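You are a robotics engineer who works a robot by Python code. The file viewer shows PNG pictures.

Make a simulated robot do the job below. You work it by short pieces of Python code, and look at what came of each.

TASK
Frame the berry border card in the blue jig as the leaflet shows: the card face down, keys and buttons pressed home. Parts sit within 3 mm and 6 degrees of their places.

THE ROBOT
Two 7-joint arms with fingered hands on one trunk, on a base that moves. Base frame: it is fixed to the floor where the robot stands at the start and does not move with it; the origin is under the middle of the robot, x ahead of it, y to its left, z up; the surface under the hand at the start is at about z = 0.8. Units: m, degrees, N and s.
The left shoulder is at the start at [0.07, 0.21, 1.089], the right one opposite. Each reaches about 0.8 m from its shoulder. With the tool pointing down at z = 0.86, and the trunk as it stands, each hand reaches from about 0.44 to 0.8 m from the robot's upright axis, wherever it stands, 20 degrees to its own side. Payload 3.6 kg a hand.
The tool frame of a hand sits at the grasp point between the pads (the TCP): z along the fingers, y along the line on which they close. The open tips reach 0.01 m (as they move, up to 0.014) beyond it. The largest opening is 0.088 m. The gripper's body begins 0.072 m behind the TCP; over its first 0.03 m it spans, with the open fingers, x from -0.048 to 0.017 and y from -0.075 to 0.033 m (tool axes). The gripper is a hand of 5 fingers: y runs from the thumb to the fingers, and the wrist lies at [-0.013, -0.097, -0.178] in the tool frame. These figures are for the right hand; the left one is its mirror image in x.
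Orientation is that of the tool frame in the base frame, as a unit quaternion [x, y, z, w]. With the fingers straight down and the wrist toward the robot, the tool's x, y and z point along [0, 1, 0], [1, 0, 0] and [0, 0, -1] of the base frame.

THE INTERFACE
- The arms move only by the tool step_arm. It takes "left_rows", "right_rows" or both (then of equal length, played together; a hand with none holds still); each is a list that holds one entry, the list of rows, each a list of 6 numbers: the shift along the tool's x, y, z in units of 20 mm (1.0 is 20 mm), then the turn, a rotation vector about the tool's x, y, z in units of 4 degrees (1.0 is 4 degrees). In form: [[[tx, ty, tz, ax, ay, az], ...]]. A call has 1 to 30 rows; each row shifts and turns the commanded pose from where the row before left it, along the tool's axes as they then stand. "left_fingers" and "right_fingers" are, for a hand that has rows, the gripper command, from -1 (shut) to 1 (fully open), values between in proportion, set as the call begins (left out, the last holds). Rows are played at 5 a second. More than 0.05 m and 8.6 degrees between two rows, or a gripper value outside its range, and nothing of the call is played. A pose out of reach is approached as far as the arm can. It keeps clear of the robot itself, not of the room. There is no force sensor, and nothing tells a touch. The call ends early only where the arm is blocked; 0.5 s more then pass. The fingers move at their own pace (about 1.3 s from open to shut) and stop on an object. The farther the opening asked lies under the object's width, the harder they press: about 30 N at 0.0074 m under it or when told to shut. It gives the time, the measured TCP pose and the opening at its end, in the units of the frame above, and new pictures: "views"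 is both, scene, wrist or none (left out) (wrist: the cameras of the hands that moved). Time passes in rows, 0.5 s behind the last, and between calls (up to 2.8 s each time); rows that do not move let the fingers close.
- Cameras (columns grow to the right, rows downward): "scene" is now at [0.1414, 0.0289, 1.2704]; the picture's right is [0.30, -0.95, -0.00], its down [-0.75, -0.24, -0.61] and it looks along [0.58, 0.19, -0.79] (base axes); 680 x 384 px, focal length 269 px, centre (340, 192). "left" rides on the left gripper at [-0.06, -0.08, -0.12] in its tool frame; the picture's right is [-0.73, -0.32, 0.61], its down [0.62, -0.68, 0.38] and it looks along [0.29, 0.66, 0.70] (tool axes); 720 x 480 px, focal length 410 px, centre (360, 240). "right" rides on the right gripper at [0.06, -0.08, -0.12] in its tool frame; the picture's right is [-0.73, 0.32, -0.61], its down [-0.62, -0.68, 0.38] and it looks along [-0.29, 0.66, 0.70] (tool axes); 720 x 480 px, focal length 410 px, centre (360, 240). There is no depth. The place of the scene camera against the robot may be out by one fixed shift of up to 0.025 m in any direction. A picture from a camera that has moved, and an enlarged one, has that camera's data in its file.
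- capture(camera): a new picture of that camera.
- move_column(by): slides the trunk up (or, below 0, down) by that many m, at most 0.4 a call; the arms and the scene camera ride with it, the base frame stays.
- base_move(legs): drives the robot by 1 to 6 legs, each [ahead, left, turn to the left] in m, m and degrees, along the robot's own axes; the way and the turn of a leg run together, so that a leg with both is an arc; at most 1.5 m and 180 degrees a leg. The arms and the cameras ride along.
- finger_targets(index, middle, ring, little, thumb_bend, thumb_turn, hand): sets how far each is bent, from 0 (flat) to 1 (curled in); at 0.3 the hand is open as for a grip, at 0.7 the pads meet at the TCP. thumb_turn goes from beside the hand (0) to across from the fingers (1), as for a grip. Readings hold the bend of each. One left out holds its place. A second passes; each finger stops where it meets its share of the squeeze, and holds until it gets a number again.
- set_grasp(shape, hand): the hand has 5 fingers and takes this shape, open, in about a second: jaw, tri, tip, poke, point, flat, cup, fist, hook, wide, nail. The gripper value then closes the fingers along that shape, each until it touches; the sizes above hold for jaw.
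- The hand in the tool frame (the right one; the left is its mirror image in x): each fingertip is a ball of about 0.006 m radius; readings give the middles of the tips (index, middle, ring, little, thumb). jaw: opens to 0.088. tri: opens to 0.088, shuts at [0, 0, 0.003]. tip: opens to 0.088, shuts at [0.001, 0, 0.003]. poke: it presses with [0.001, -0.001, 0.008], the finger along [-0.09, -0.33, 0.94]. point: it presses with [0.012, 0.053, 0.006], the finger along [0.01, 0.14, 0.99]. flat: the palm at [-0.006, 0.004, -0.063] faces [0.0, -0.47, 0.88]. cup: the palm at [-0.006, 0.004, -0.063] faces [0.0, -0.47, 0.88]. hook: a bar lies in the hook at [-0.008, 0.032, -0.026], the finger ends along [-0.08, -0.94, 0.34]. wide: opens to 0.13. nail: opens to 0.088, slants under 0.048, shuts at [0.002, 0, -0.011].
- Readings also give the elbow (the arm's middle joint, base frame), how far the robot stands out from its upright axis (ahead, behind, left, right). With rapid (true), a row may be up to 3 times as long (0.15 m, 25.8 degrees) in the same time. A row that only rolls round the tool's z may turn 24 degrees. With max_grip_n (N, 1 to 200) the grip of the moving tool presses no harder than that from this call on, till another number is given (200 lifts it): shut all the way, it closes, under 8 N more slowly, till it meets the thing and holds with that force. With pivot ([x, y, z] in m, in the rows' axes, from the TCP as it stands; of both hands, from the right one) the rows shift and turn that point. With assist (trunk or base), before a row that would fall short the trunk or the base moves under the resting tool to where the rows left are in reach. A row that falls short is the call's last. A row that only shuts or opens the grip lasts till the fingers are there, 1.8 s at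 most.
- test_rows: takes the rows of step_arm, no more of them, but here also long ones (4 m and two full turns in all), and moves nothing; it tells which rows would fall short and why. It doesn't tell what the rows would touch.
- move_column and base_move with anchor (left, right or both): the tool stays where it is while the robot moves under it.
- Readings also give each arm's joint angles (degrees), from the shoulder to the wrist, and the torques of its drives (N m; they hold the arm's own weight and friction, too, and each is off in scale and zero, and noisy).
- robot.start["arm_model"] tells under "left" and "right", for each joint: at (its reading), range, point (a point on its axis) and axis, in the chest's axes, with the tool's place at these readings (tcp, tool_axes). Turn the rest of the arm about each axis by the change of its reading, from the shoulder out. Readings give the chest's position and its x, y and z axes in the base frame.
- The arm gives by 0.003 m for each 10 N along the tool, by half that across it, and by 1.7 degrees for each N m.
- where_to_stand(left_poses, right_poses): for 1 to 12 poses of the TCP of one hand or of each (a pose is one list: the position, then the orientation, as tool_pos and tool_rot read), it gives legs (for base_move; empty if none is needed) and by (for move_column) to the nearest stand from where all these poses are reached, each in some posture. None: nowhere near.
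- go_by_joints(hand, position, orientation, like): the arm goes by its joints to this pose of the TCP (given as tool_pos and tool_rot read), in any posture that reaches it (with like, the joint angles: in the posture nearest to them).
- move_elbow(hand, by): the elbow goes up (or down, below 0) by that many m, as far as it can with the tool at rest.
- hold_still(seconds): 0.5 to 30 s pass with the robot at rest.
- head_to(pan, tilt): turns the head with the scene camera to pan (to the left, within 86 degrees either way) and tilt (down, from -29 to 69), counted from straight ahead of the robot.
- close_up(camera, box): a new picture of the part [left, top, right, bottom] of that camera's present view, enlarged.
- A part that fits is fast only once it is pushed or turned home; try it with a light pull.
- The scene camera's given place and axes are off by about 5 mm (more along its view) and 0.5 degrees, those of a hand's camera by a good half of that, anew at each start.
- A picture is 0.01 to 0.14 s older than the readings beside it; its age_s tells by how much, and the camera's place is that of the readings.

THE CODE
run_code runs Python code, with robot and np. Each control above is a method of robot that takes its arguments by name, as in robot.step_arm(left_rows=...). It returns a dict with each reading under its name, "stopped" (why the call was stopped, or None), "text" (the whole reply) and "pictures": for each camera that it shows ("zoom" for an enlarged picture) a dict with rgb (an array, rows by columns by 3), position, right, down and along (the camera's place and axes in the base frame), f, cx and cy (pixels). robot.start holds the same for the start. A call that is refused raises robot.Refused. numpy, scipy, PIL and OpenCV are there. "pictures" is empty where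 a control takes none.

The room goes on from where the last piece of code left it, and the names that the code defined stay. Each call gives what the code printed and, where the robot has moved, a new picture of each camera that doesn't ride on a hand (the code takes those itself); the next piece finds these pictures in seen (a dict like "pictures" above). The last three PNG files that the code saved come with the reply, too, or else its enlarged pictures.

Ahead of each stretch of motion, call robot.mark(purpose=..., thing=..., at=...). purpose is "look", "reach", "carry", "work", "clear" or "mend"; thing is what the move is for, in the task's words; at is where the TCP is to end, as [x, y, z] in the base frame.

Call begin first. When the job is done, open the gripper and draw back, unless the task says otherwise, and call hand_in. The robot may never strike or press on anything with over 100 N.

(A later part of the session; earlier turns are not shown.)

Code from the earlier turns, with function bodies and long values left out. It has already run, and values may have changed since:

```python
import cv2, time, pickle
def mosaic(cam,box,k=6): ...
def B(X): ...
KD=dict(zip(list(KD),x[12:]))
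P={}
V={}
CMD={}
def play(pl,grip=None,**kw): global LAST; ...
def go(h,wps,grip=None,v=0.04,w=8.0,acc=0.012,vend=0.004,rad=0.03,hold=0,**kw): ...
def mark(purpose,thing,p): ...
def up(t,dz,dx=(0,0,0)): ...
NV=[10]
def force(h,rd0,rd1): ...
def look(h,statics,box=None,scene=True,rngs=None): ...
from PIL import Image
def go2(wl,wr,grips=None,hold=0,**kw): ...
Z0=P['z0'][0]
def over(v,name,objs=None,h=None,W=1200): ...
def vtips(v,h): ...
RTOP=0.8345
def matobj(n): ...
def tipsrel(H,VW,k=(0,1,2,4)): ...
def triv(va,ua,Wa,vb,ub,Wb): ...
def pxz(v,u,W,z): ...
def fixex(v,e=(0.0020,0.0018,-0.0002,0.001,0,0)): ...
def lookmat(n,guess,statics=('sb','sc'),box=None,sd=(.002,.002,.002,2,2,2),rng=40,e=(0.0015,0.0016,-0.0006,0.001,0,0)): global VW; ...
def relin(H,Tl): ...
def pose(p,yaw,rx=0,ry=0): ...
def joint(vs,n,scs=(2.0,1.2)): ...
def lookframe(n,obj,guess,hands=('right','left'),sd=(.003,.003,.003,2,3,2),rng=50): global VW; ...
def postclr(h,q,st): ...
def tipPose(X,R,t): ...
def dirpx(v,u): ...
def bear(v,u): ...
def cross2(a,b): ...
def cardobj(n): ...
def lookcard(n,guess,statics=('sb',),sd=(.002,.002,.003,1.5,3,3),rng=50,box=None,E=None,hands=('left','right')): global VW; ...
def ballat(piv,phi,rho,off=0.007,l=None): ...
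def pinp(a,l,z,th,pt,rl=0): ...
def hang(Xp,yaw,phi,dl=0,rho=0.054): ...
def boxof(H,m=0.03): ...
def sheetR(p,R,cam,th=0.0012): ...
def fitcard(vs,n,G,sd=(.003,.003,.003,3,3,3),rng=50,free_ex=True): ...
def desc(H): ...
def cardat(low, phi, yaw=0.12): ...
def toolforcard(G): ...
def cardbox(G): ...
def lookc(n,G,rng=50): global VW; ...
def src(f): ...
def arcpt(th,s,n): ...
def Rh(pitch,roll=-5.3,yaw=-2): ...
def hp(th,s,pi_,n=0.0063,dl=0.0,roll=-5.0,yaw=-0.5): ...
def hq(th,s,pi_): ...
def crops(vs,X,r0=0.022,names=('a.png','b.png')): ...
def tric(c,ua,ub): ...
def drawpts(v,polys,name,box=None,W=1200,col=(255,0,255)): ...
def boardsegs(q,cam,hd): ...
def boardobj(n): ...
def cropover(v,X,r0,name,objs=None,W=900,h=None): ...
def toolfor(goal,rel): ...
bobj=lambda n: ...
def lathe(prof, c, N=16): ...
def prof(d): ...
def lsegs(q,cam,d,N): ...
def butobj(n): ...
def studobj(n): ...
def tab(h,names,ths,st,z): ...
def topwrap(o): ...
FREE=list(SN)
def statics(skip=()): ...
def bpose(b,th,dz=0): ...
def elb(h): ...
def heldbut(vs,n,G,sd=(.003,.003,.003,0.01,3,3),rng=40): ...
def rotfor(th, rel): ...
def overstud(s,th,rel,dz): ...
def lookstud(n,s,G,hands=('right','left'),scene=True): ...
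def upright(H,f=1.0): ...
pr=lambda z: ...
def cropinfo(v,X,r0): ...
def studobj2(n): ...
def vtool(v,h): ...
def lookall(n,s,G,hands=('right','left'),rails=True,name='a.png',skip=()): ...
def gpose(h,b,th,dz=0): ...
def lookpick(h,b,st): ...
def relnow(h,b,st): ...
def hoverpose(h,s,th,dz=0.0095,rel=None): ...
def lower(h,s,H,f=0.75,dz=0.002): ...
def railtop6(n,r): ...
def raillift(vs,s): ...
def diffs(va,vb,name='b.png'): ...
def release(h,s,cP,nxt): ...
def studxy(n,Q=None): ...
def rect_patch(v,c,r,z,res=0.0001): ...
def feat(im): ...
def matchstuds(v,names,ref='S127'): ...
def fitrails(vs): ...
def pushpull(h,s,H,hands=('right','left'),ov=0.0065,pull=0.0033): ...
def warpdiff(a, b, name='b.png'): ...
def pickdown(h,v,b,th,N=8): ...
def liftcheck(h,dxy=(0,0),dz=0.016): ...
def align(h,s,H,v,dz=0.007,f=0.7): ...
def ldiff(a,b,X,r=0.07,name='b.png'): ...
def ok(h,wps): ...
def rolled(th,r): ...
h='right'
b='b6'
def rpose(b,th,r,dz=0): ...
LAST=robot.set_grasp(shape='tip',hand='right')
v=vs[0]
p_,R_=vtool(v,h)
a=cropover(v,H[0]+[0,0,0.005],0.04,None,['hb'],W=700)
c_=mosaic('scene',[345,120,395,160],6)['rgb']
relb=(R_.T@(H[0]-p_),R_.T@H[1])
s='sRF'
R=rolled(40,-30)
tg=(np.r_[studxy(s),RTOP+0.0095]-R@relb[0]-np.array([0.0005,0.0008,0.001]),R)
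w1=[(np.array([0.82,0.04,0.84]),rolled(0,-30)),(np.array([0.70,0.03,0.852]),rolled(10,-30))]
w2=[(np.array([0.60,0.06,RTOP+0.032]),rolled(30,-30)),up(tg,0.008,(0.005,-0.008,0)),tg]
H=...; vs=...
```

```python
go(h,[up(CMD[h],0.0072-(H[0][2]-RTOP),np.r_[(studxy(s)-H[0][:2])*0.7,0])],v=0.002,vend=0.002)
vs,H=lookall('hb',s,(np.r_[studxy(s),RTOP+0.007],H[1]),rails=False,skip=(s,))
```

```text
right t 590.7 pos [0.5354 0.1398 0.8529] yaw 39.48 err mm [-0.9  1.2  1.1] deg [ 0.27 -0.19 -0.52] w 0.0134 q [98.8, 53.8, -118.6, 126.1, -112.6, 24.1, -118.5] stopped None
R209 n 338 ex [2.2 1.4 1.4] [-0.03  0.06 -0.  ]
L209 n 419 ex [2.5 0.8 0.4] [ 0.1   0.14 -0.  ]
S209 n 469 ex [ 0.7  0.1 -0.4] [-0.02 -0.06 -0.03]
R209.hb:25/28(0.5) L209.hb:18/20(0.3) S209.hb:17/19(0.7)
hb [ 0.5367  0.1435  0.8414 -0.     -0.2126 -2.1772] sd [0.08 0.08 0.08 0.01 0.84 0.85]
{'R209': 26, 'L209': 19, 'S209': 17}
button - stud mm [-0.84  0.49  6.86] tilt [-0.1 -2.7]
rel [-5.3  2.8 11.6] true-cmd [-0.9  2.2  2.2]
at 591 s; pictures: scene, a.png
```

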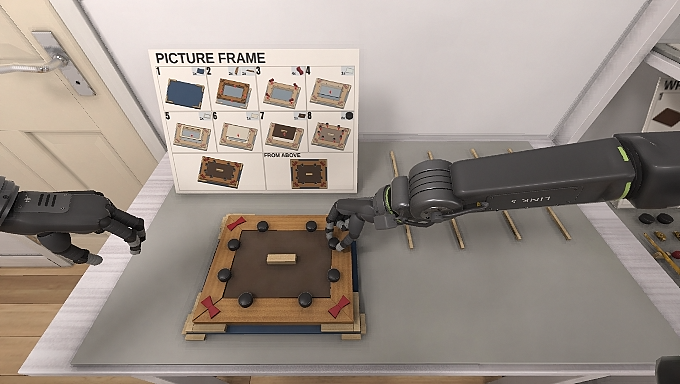

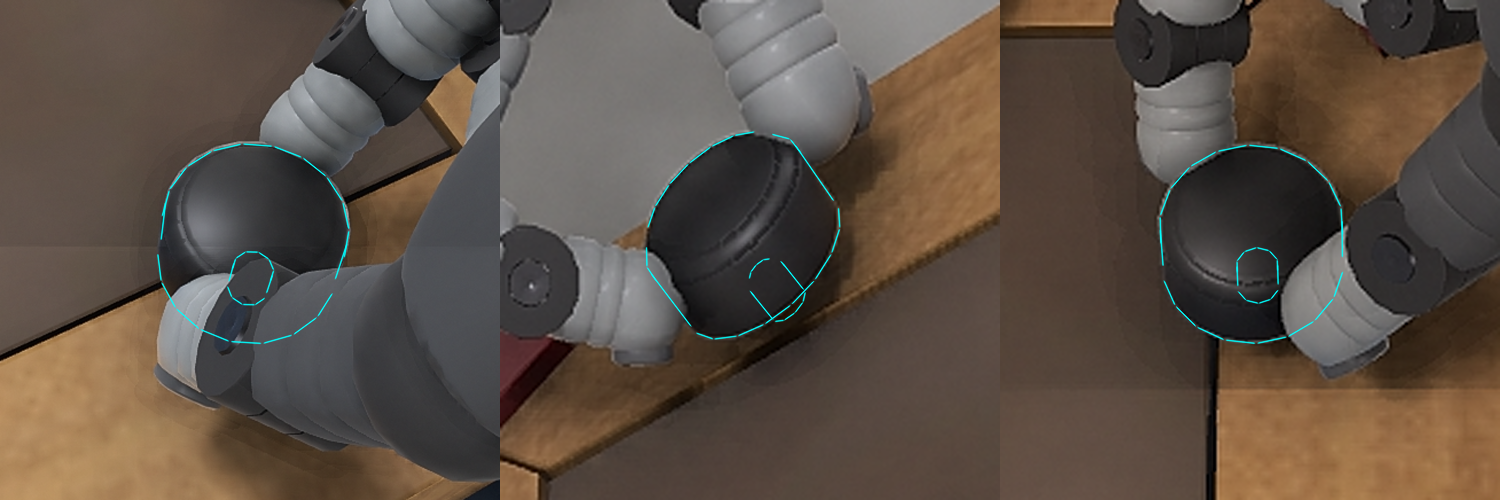

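```python
rd0=dict(LAST); g=lower(h,s,H,f=0.8); vs,H=lookall('hb',s,g,rails=False,skip=(s,)); print('force',force(h,rd0,LAST))
if H[0][2]-RTOP<0.0035 and np.linalg.norm(H[0][:2]-studxy(s))<0.001:
    cP,vs,H=pushpull(h,s,H,ov=0.007,pull=0.0035)
```

```text
right t 591.9 pos [0.5358 0.1391 0.8487] yaw 39.48 err mm [-1.1  1.   1.7] deg [ 0.27 -0.19 -0.52] w 0.0134 q [97.9, 53.7, -118.6, 125.7, -113.5, 23.7, -118.4] stopped None
R210 n 346 ex [1.1 0.8 1.3] [-0.05  0.05 -0.07]
L210 n 410 ex [2.6 0.7 0.5] [ 0.11  0.15 -0.  ]
S210 n 472 ex [ 0.7  0.1 -0.3] [-0.02 -0.05 -0.02]
R210.hb:25/27(0.4) L210.hb:16/20(0.4) S210.hb:17/19(0.7)
hb [ 0.5373  0.1428  0.836  -0.     -0.311   0.1215] sd [0.08 0.08 0.09 0.01 0.84 0.89]
{'R210': 27, 'L210': 18, 'S210': 19}
button - stud mm [-0.31 -0.1   1.53] tilt [-0.2  0.2]
rel [-5.2  2.8 11.5] true-cmd [-1.   2.   1.6]
force [ 0.6  0.2 -0.7]
right t 593.1 pos [0.5366 0.1375 0.8449] yaw 39.75 err mm [-0.4 -0.6  6.5] deg [ 0.15 -0.28 -0.25] w 0.014 q [97.4, 53.5, -118.8, 125.0, -113.3, 23.1, -119.0] stopped None
force [ -0.5   5.1 -14.2]
R211 n 326 ex [2.8 1.2 0.1] [-0.02  0.2  -0.01]
L211 n 405 ex [2.6 1.5 0.6] [ 0.06  0.02 -0.04]
S211 n 468 ex [ 0.7 -0.  -0.1] [-0.03 -0.05 -0.02]
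R211.hb:23/26(0.5) L211.hb:15/20(0.4) S211.hb:17/18(0.5)
hb [0.5375 0.1431 0.8346 0.     0.0185 0.922 ] sd [0.09 0.08 0.09 0.01 0.83 0.89]
{'R211': 25, 'L211': 16, 'S211': 19}
button - stud mm [-0.16  0.15  0.07] tilt [0.2 0.7]
rel [-3.4  3.  10.7] true-cmd [-0.3  1.1  7.1]
right t 594.5 pos [0.5355 0.1396 0.8493] yaw 39.64 err mm [-1.4  1.4  0.4] deg [ 0.1  -0.09 -0.36] w 0.0126 q [98.2, 53.4, -119.6, 125.5, -114.4, 23.0, -117.5] stopped None
R212 n 334 ex [2.8 1.3 1. ] [ 0.23  0.33 -0.04]
L212 n 417 ex [ 3.  -0.1  1.4] [0.37 0.24 0.16]
S212 n 469 ex [ 1.  -0.1 -0.6] [ 0.01 -0.02 -0.02]
R212.hb:24/26(0.5) L212.hb:17/18(0.2) S212.hb:15/19(0.6)
hb [ 0.5377  0.1431  0.8354 -0.      0.2965  0.1377] sd [0.09 0.08 0.09 0.01 0.83 0.93]
{'R212': 26, 'L212': 18, 'S212': 17}
button - stud mm [0.07 0.17 0.88] tilt [0.2 0.2]
rel [-5.7  3.4 12.8] true-cmd [-0.9  1.6  0.4]
at 595 s; pictures: scene, c.png, a.png, b.png
```

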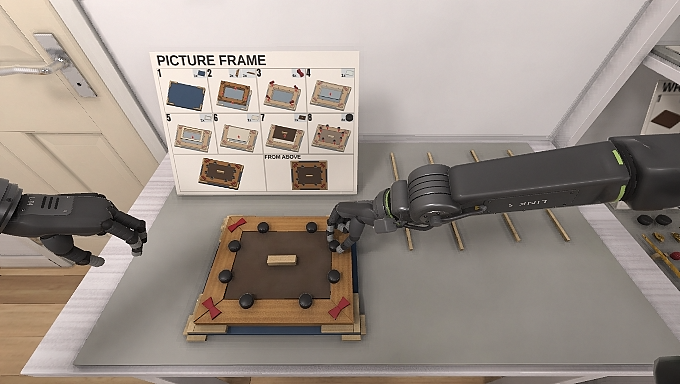

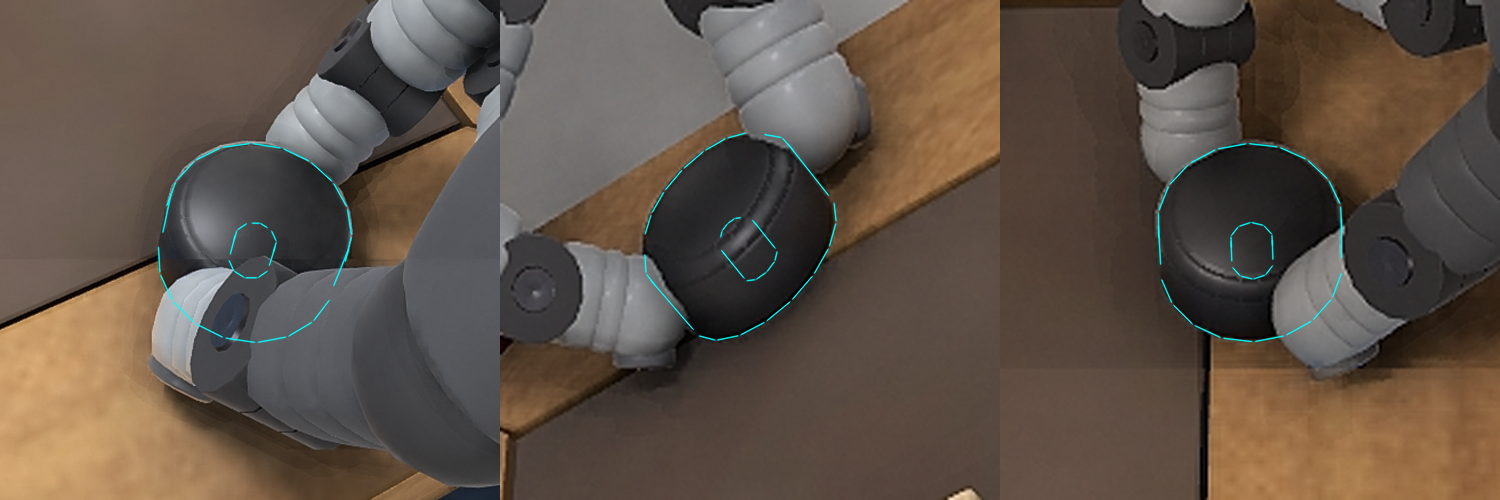

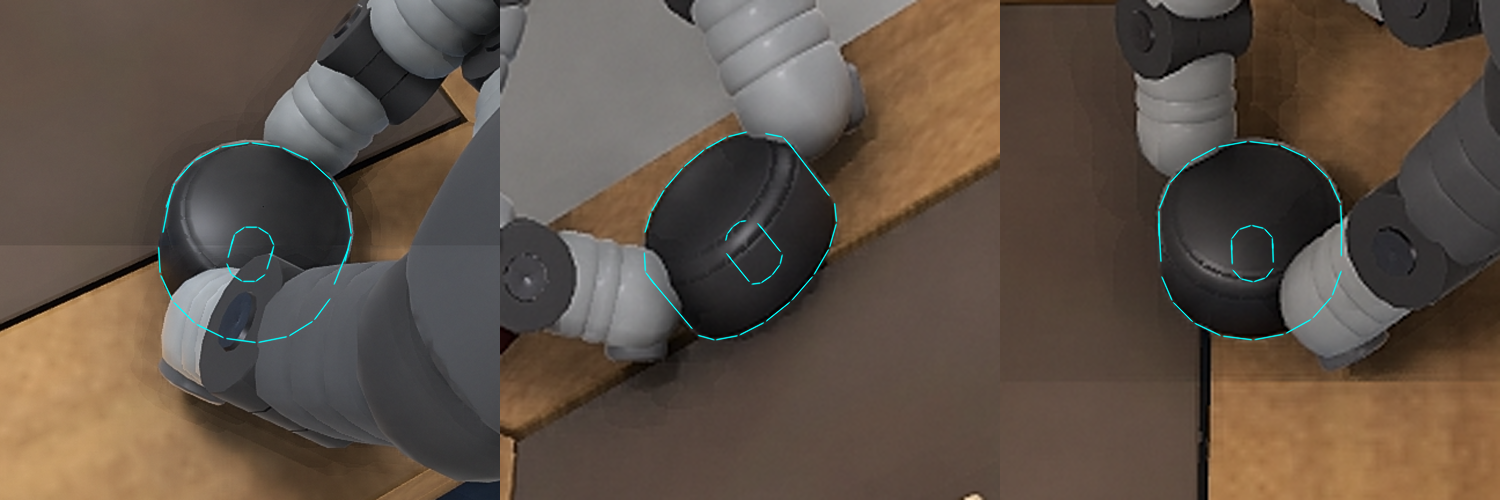

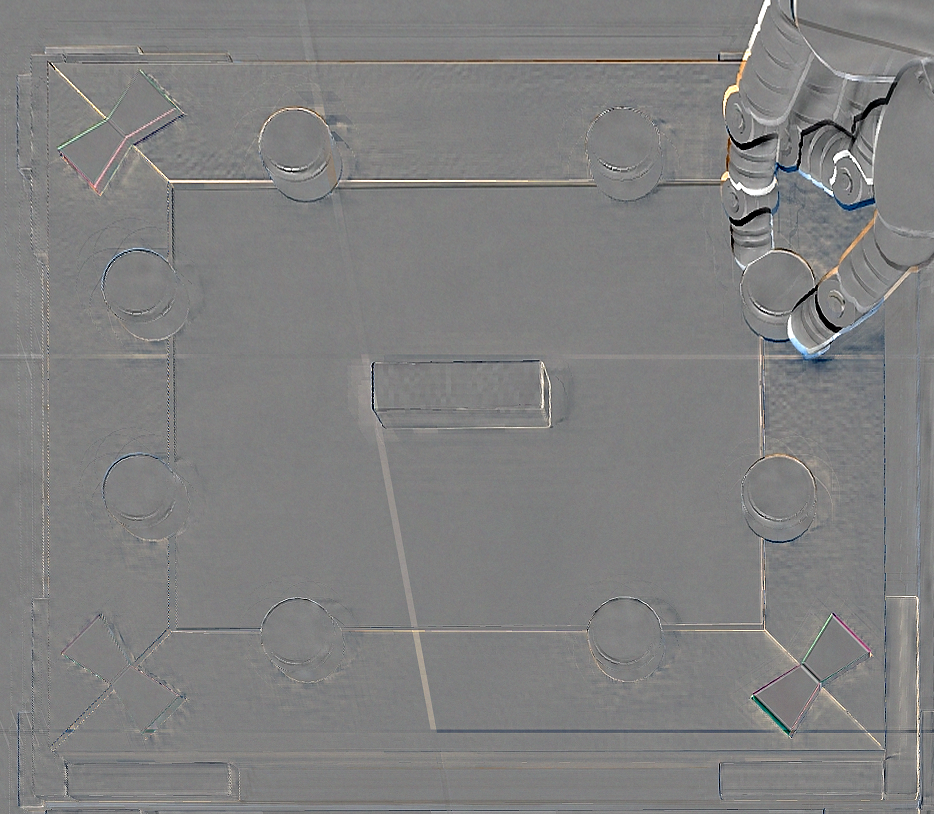

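```python
w0=release(h,s,cP,None)
wps=[up(w0,0,(0.004,-0.006,0)),(np.array([0.56,0.03,0.93]),rolled(35,-20))]
mark('clear','button',wps[-1][0])
if ok(h,wps): go(h,wps,v=0.035,rad=0.02); elb(h)
vf=look(['right','left'],statics()); fitrails(vf)
for v_,nm in zip(vf,['a.png','b.png','c.png']): im=V[v_]['rgb']; Image.fromarray(cv2.resize(im,(1400,int(1400*im.shape[0]/im.shape[1])),interpolation=cv2.INTER_AREA)).save(nm)
```

```text
right t 595.5 pos [0.5357 0.14   0.8491] yaw 39.77 err mm [-1.3  1.8  6.7] deg [ 0.46 -0.47 -0.23] w 0.0131 q [97.8, 53.3, -119.5, 125.2, -114.8, 22.5, -117.6] stopped None
right t 596.9 pos [0.5357 0.139  0.847 ] yaw 39.61 err mm [-1.3  0.8  0.8] deg [ 0.14 -0.24 -0.39] w 0.0375 q [97.6, 53.3, -119.4, 125.3, -115.0, 22.9, -117.4] stopped None
every row is in reach
right t 598.9 pos [0.558  0.031  0.9317] yaw 34.84 err mm [-2.   1.   1.7] deg [-0.07 -0.23 -0.16] w 0.0354 q [116.9, 73.5, -119.4, 131.0, -91.1, 41.2, -142.5] stopped None
right elbow [ 0.361 -0.332  1.132] shelf clearance 0.088
R213 n 343 ex [3.3 1.1 1.2] [-0.02  0.19 -0.07]
L213 n 436 ex [2.6 1.  0.5] [0.08 0.14 0.15]
S213 n 542 ex [ 0.7 -0.  -0.4] [-0.02 -0.07  0.01]
rails moved [[0.0, -0.0, -0.0], [0.0, -0.1, 0.0], [-0.1, -0.0, 0.0], [-0.2, -0.0, -0.1]]
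{'pRN': [-0.9, 0.4, 0.4], 'pFR': [0.2, 0.0, 0.2], 'pFL': [0.4, 0.1, 0.1], 'pNL': [-0.2, -0.1, 0.4], 'pNR': [-0.1, -0.1, 0.3], 'pLN': [0.4, -0.1, 0.5], 'pLF': [0.4, -0.0, 0.2], 'pRF': [-0.1, 0.1, 0.3]}
at 599 s; pictures: scene, a.png, b.png, c.png
```

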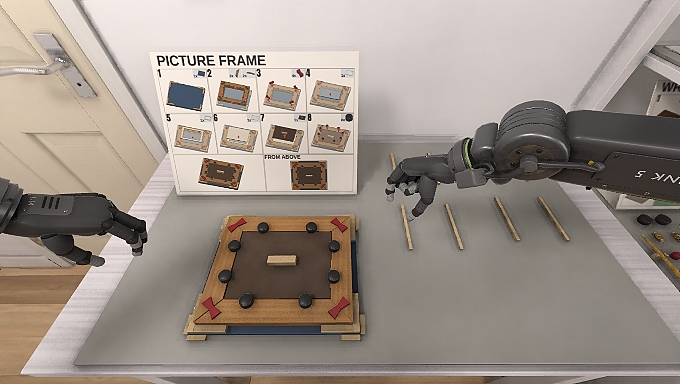

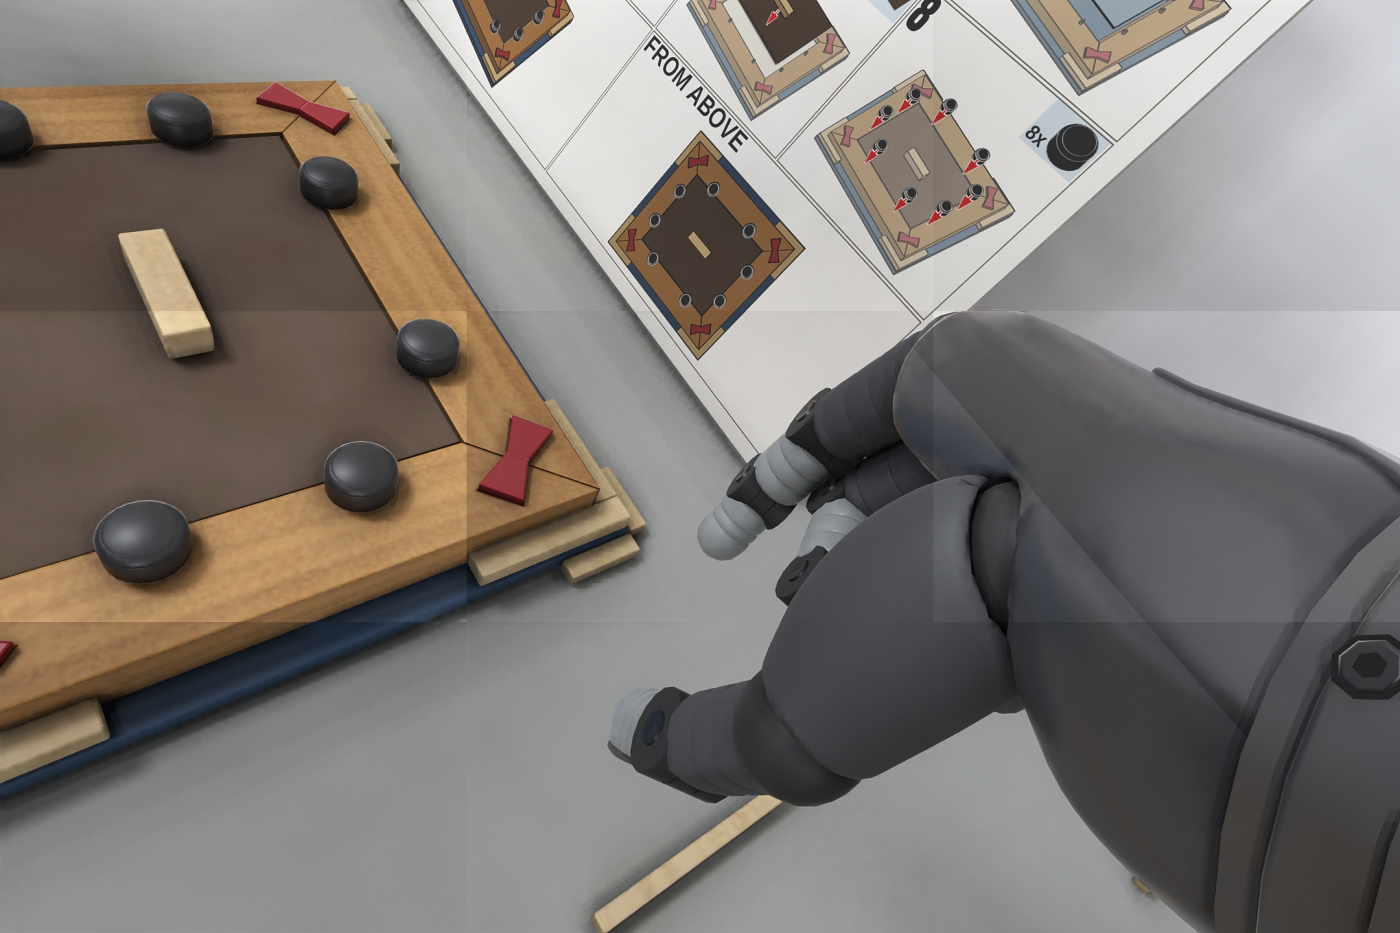

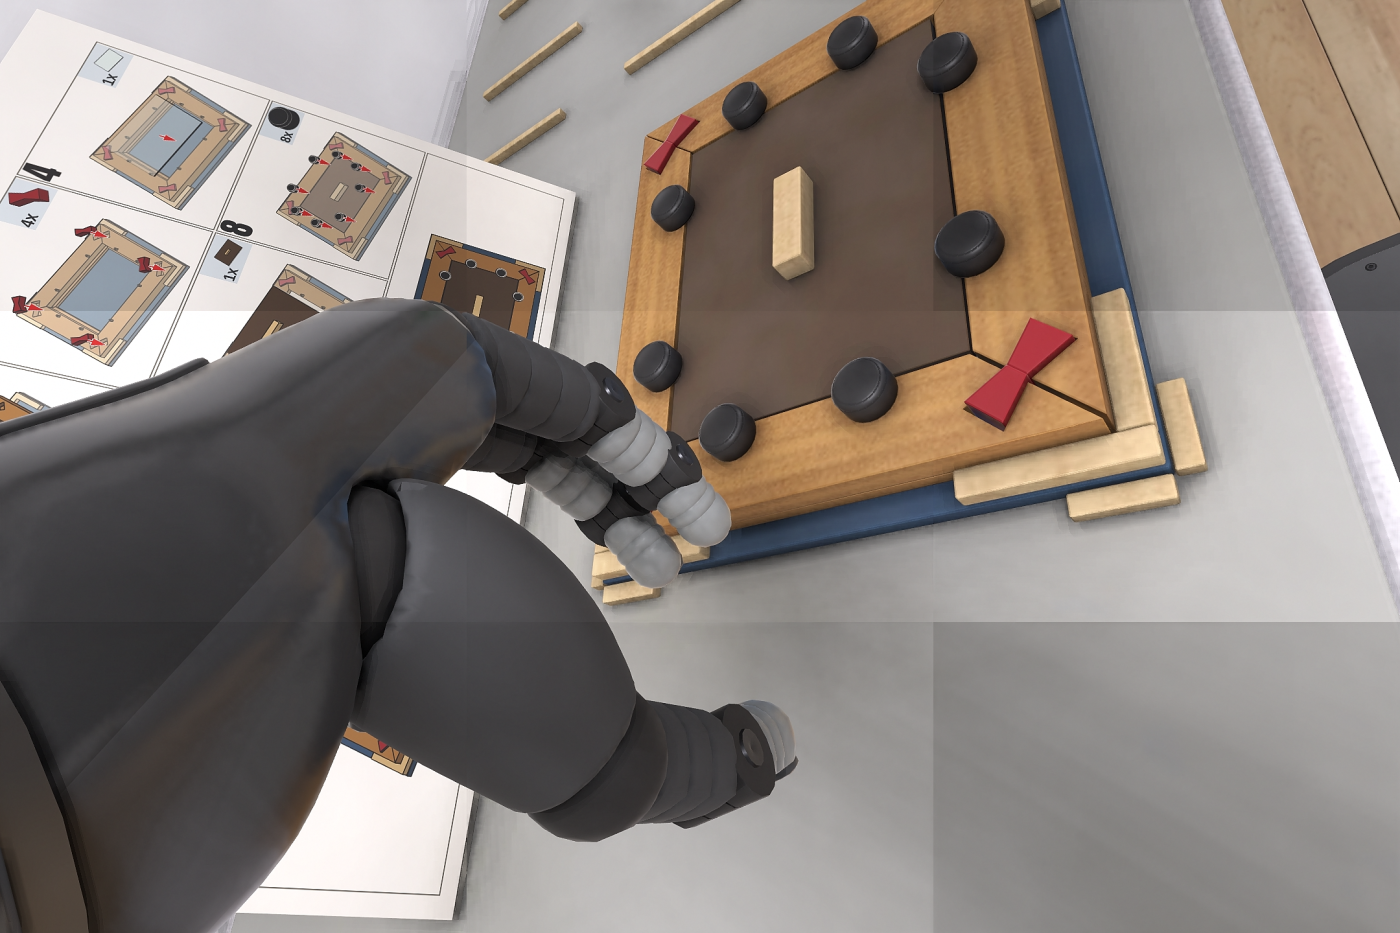

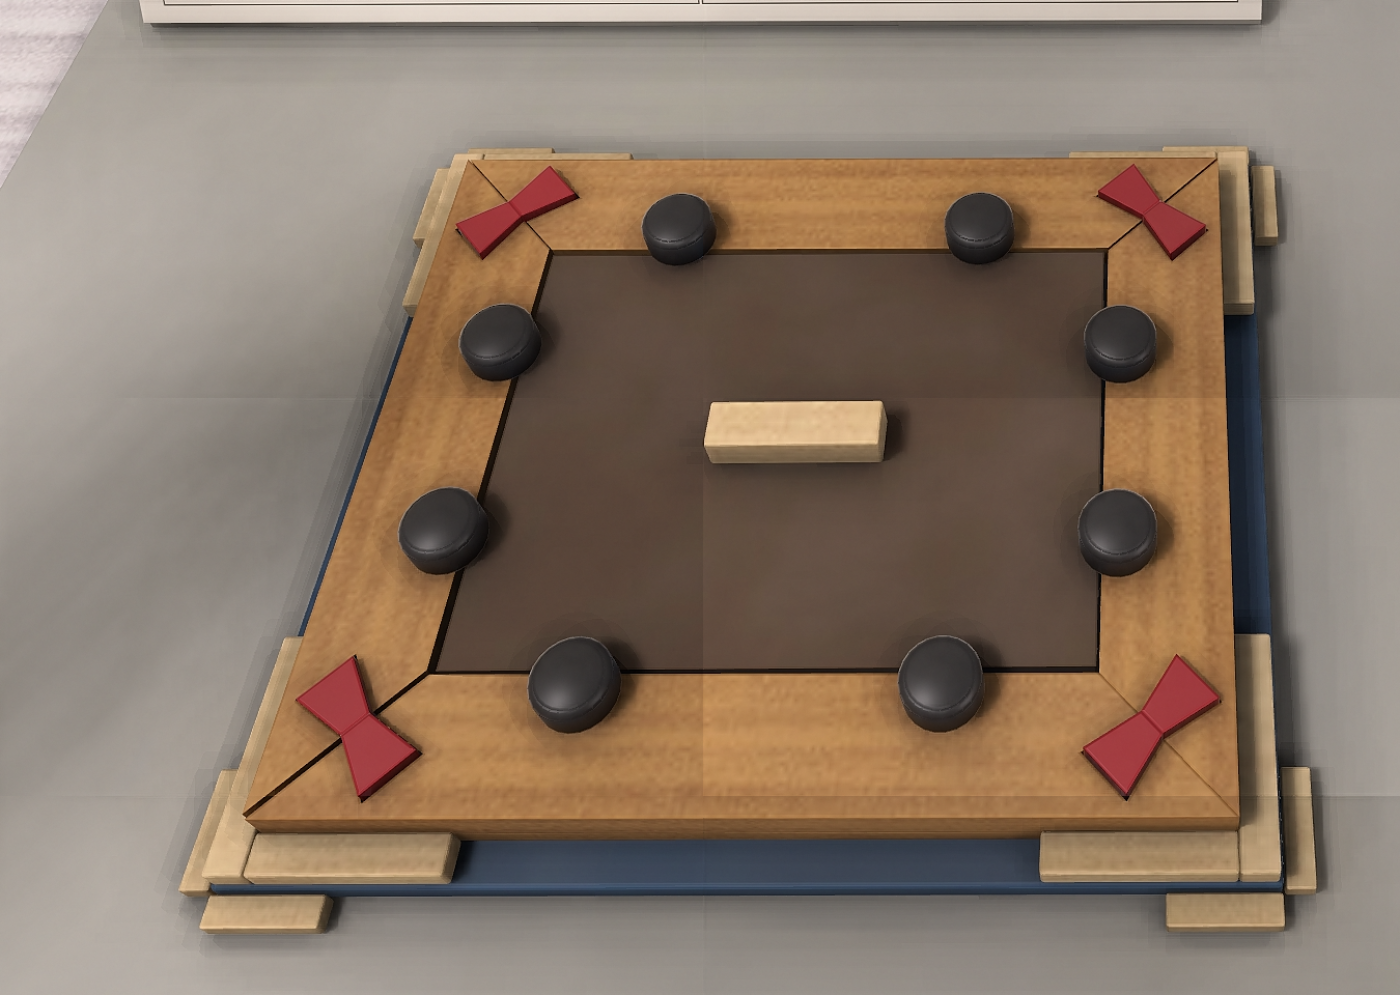

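```python
import inspect
from PIL import Image
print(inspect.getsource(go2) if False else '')
r=robot.capture(camera='scene')
p=r['pictures']['scene']
Image.fromarray(p['rgb']).save('/tmp/fin_scene.png')
rr=robot.capture(camera='right')
Image.fromarray(rr['pictures']['right']['rgb']).save('/tmp/fin_right.png')
rl=robot.capture(camera='left')
Image.fromarray(rl['pictures']['left']['rgb']).save('/tmp/fin_left.png')
print(r['text'][:1500])
print(CMD)
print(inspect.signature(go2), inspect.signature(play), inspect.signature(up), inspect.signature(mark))
```

```text
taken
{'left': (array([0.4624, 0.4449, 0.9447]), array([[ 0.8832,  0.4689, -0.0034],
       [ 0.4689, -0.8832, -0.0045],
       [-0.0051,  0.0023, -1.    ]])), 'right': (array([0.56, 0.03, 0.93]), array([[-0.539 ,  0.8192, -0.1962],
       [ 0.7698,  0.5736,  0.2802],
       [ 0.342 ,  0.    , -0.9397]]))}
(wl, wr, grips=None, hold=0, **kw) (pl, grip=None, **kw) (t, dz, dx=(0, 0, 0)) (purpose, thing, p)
at 599 s; pictures: fin_scene.png, fin_right.png, fin_left.png
```

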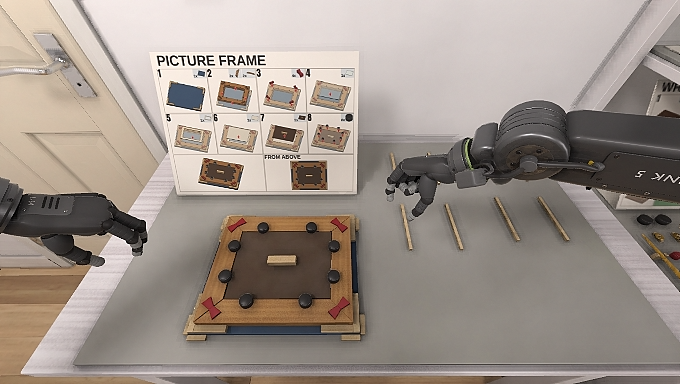

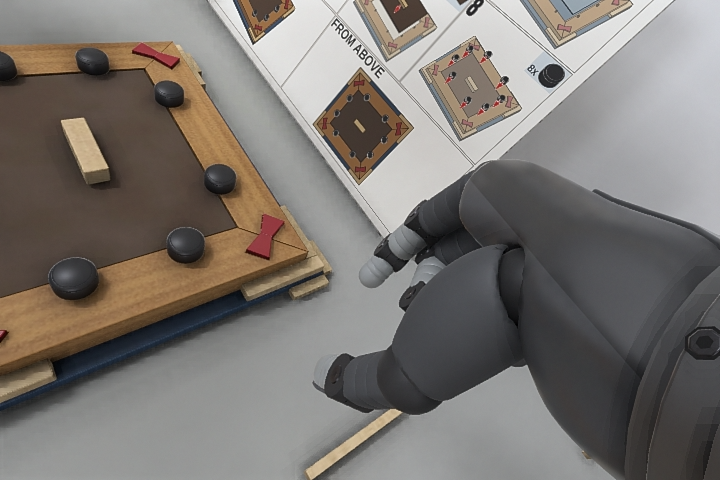

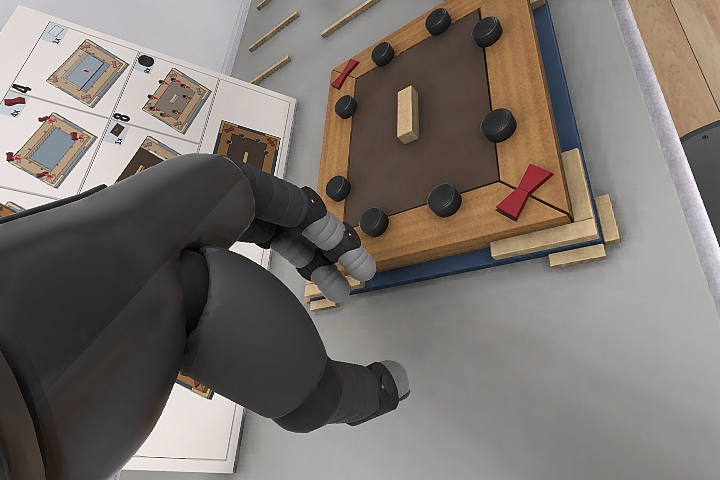

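```python
def z(cam,box):
    r=robot.close_up(camera=cam,box=box)
    return r['pictures']['zoom']['rgb']
a=z('left',[465,150,585,230]); b=z('left',[300,40,390,100]); c=z('right',[205,195,325,275]); d=z('right',[110,25,200,85])
ims=[Image.fromarray(x).resize((720,480)) for x in (a,b,c,d)]
W=Image.new('RGB',(1440,960))
for i,im in enumerate(ims): W.paste(im,((i%2)*720,(i//2)*480))
W.save('/tmp/keys_fin.png')
Image.fromarray(z('scene',[170,200,385,350])).save('/tmp/scene_fin_zoom.png')
Image.fromarray(z('scene',[180,150,350,200])).save('/tmp/leaf_fin_zoom.png')
```

```text
at 599 s; pictures: keys_fin.png, scene_fin_zoom.png, leaf_fin_zoom.png
```

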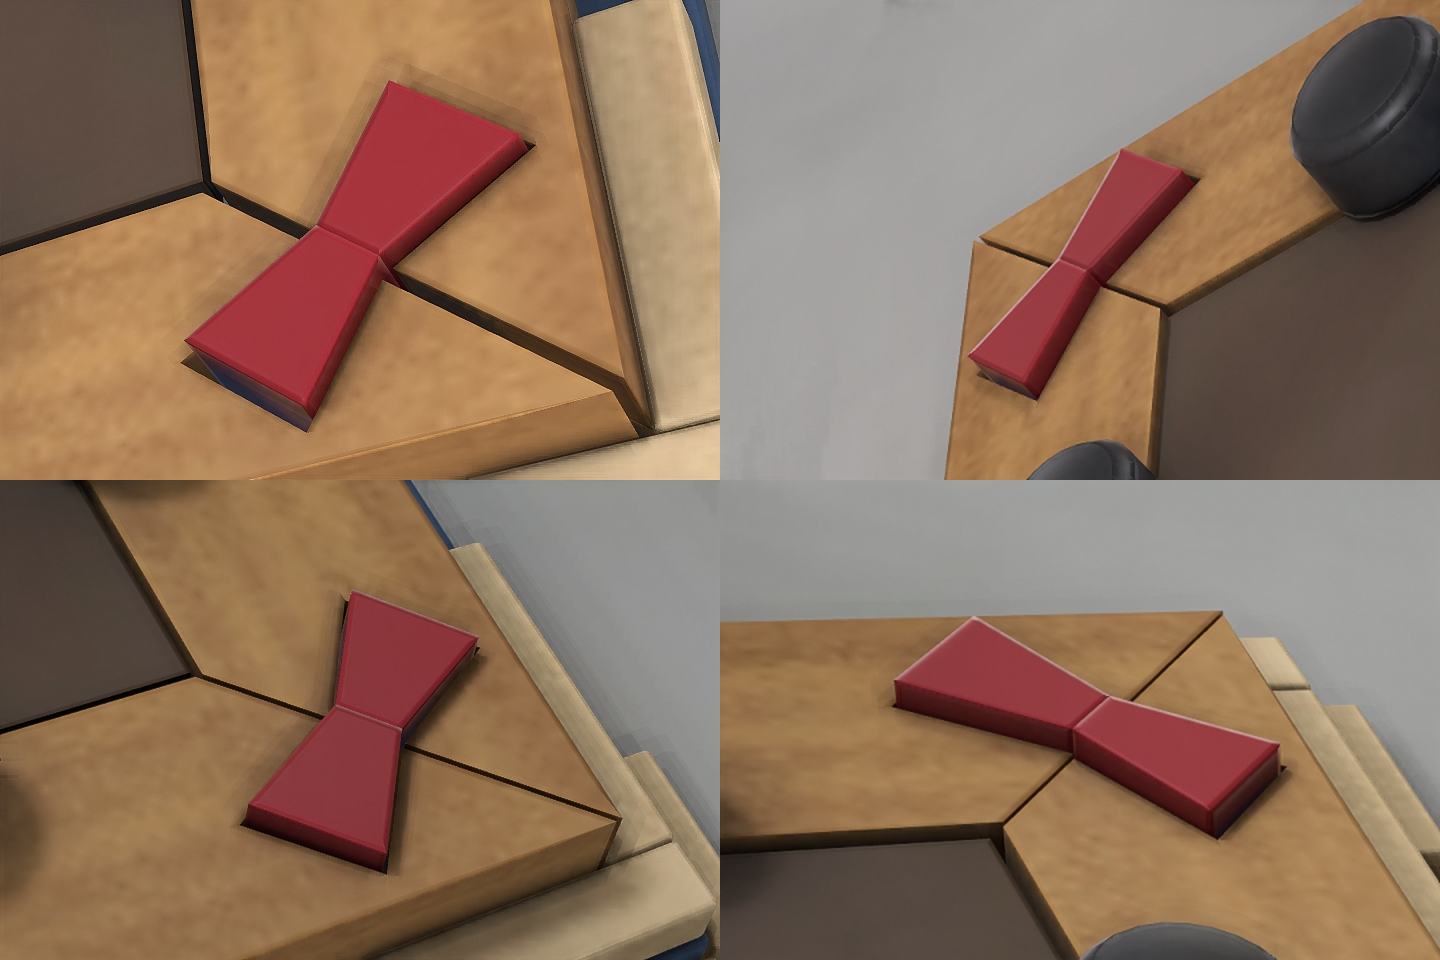

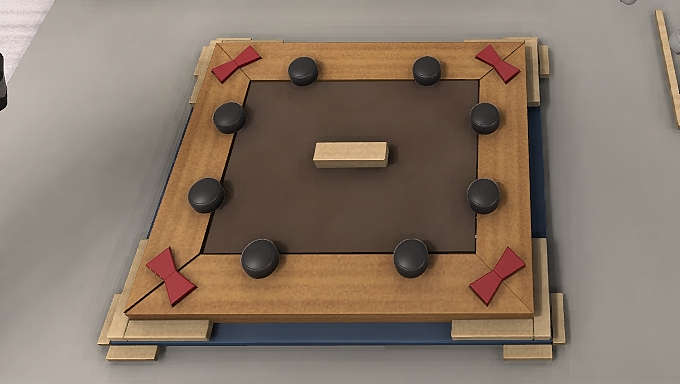

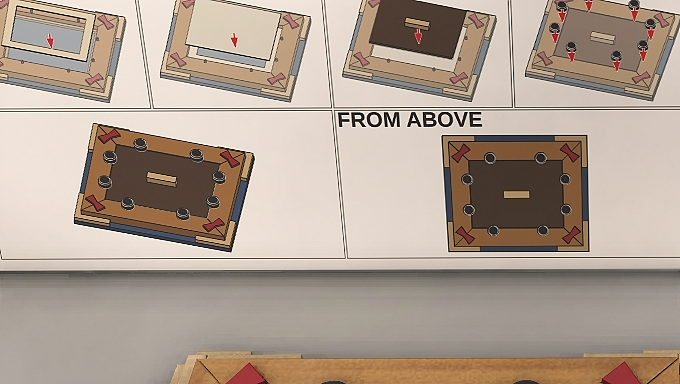

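```python
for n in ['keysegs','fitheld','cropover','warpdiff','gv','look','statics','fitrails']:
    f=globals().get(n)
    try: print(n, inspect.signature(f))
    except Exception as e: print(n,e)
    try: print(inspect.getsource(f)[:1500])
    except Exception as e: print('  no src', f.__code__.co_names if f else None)
def zz(cam,box):
    r=robot.close_up(camera=cam,box=box)
    return r['pictures']['zoom']
ZA=zz('left',[480,155,570,225]); ZC=zz('right',[230,205,300,270]); ZB=zz('left',[320,52,370,95]); ZD=zz('right',[125,35,190,75])
for k,v in dict(A=ZA,B=ZB,C=ZC,D=ZD).items():
    print(k,v['rgb'].shape,v['f'],v['cx'],v['cy'],np.round(v['position'],4))
Image.fromarray(ZA['rgb']).save('/tmp/ZA.png');Image.fromarray(ZC['rgb']).save('/tmp/ZC.png');Image.fromarray(ZD['rgb']).save('/tmp/ZD.png')
```

```text
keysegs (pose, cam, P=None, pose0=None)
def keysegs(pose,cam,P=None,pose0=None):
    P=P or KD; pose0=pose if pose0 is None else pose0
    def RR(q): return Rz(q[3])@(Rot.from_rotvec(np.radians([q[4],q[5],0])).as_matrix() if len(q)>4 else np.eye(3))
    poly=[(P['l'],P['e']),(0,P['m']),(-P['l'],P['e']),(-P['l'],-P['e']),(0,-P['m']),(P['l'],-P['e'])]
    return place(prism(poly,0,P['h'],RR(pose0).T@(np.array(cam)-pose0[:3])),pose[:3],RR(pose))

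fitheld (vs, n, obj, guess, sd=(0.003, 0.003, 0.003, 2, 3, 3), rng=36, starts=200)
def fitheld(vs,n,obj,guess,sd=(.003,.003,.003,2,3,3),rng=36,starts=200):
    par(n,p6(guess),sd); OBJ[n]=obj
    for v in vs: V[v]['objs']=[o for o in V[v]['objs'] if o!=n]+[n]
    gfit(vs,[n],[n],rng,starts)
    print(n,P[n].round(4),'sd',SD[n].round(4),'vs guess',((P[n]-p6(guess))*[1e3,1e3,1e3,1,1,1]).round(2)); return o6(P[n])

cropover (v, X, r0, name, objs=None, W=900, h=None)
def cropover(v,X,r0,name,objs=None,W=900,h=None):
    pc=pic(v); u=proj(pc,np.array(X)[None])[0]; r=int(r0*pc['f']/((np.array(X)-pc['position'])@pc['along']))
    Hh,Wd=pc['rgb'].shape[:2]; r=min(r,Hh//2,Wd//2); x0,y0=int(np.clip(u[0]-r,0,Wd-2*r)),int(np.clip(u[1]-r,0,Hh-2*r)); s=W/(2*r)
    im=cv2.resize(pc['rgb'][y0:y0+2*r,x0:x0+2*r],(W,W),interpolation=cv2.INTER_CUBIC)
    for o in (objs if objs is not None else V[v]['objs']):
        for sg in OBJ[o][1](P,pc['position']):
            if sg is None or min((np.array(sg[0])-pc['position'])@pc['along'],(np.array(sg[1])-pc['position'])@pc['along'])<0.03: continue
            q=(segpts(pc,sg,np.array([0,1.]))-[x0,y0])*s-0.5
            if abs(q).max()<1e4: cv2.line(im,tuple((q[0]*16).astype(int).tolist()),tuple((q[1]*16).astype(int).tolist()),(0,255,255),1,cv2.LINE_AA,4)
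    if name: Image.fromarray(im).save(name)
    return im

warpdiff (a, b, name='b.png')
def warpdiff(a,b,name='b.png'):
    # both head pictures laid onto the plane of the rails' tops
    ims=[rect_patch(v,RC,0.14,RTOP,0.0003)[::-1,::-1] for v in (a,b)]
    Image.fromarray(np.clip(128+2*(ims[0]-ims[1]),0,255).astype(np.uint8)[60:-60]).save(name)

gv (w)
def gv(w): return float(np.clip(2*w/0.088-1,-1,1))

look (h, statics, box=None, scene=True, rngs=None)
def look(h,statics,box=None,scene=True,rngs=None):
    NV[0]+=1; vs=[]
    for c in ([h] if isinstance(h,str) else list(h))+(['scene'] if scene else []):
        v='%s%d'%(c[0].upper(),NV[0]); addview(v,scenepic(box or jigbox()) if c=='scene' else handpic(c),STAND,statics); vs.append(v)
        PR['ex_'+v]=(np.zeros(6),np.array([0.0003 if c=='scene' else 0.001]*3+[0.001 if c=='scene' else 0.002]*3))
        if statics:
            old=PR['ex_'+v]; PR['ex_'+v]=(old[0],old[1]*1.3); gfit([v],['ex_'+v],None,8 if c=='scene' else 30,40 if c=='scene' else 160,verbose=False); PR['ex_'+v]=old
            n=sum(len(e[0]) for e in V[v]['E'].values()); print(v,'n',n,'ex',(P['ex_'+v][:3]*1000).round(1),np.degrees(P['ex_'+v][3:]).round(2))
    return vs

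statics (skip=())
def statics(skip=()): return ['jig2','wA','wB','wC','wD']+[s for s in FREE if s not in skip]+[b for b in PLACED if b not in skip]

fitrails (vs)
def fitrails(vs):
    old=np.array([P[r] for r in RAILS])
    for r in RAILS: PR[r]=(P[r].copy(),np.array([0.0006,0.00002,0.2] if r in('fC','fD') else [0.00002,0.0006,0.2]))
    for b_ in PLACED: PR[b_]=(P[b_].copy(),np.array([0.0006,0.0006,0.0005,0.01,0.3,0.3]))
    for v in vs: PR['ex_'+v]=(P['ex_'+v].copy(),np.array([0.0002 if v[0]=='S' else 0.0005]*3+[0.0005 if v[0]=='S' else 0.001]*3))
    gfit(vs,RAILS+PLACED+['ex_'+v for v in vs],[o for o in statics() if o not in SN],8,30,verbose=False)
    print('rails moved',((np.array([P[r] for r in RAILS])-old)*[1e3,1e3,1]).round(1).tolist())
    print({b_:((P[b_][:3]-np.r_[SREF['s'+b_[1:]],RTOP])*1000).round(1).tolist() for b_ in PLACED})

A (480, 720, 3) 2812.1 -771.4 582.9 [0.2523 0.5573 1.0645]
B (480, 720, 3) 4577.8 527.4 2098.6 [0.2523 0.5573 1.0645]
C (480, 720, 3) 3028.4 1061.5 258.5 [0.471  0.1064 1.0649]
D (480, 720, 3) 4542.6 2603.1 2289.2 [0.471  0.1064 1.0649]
at 599 s; pictures: ZA.png, ZC.png, ZD.png
```

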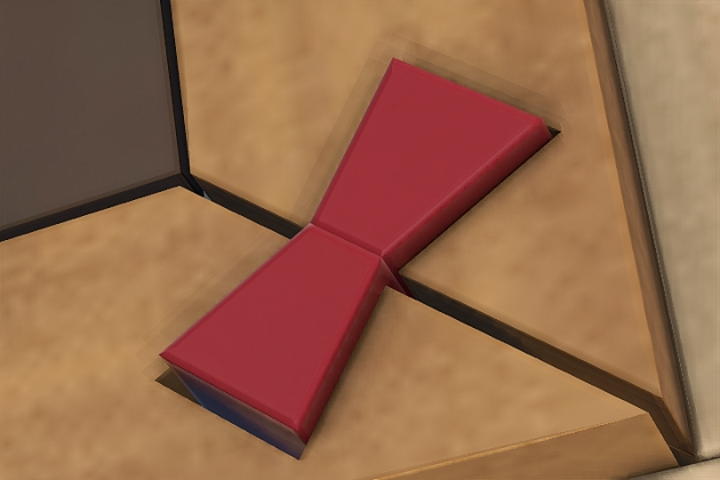

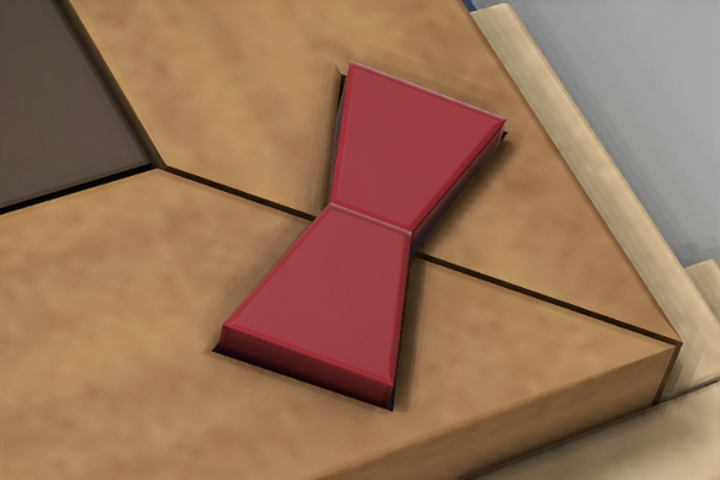

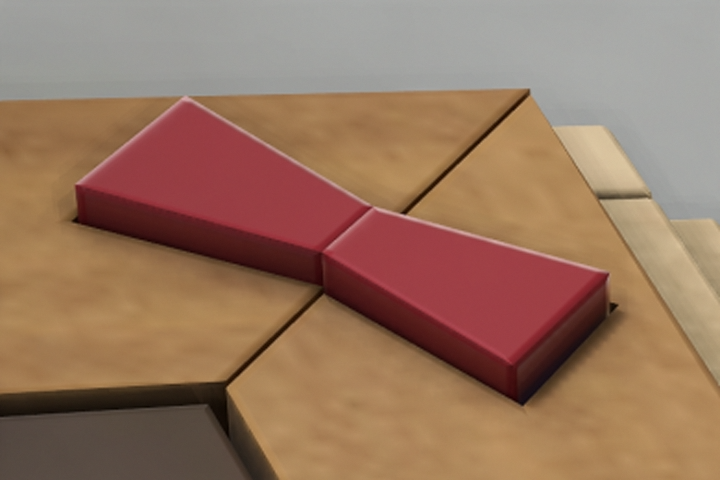

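```python
def ray_(pc,u,v):
    d=np.array(pc['along'])+np.array(pc['right'])*(u-pc['cx'])/pc['f']+np.array(pc['down'])*(v-pc['cy'])/pc['f']
    return np.array(pc['position']),d
def hgt(pc,bot,top):
    o,d=ray_(pc,*bot); X=o+d*(RTOP-o[2])/d[2]
    o,d=ray_(pc,*top); t=((X-o)[:2]@d[:2])/(d[:2]@d[:2]); Y=o+t*d
    return round((Y[2]-RTOP)*1000,2), round(np.linalg.norm((Y-X)[:2])*1000,2)
print('near-left', hgt(ZA,(299,460),(304,432)), hgt(ZA,(157,379),(160,355)), hgt(ZA,(560,131),(545,120)))
print('far-right', hgt(ZC,(213,350),(223,325)), hgt(ZC,(393,410),(392,380)), hgt(ZC,(507,132),(505,120)), hgt(ZC,(341,74),(349,63)))
print('far-left', hgt(ZD,(75,221),(78,186)), hgt(ZD,(524,405),(514,364)), hgt(ZD,(618,303),(608,272)),hgt(ZD,(323,289),(323,252)))
print(KD)
print([k for k in P if k[0] in 'kKw'])
for k in ['wA','wB','wC','wD']:
    print(k,np.round(P[k],4) if k in P else None)
print([ (k,np.round(P[k],4)) for k in FREE])
Image.fromarray(ZB['rgb']).save('/tmp/ZB.png')
```

```text
near-left (np.float64(3.3), np.float64(1.83)) (np.float64(2.78), np.float64(1.61)) (np.float64(2.58), np.float64(0.62))
far-right (np.float64(4.1), np.float64(0.4)) (np.float64(4.52), np.float64(0.82)) (np.float64(1.65), np.float64(0.52)) (np.float64(1.88), np.float64(0.49))
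far-left (np.float64(2.93), np.float64(0.44)) (np.float64(3.41), np.float64(0.63)) (np.float64(2.56), np.float64(0.71)) (np.float64(3.14), np.float64(0.15))
{'l': np.float64(0.0172669287138254), 'e': np.float64(0.008045095886491447), 'm': np.float64(0.003971617606089435), 'h': np.float64(0.014282156527320221)}
['kd', 'k1', 'k2', 'k3', 'k4']
wA None
wB None
wC None
wD None
[]
at 599 s; pictures: ZB.png
```

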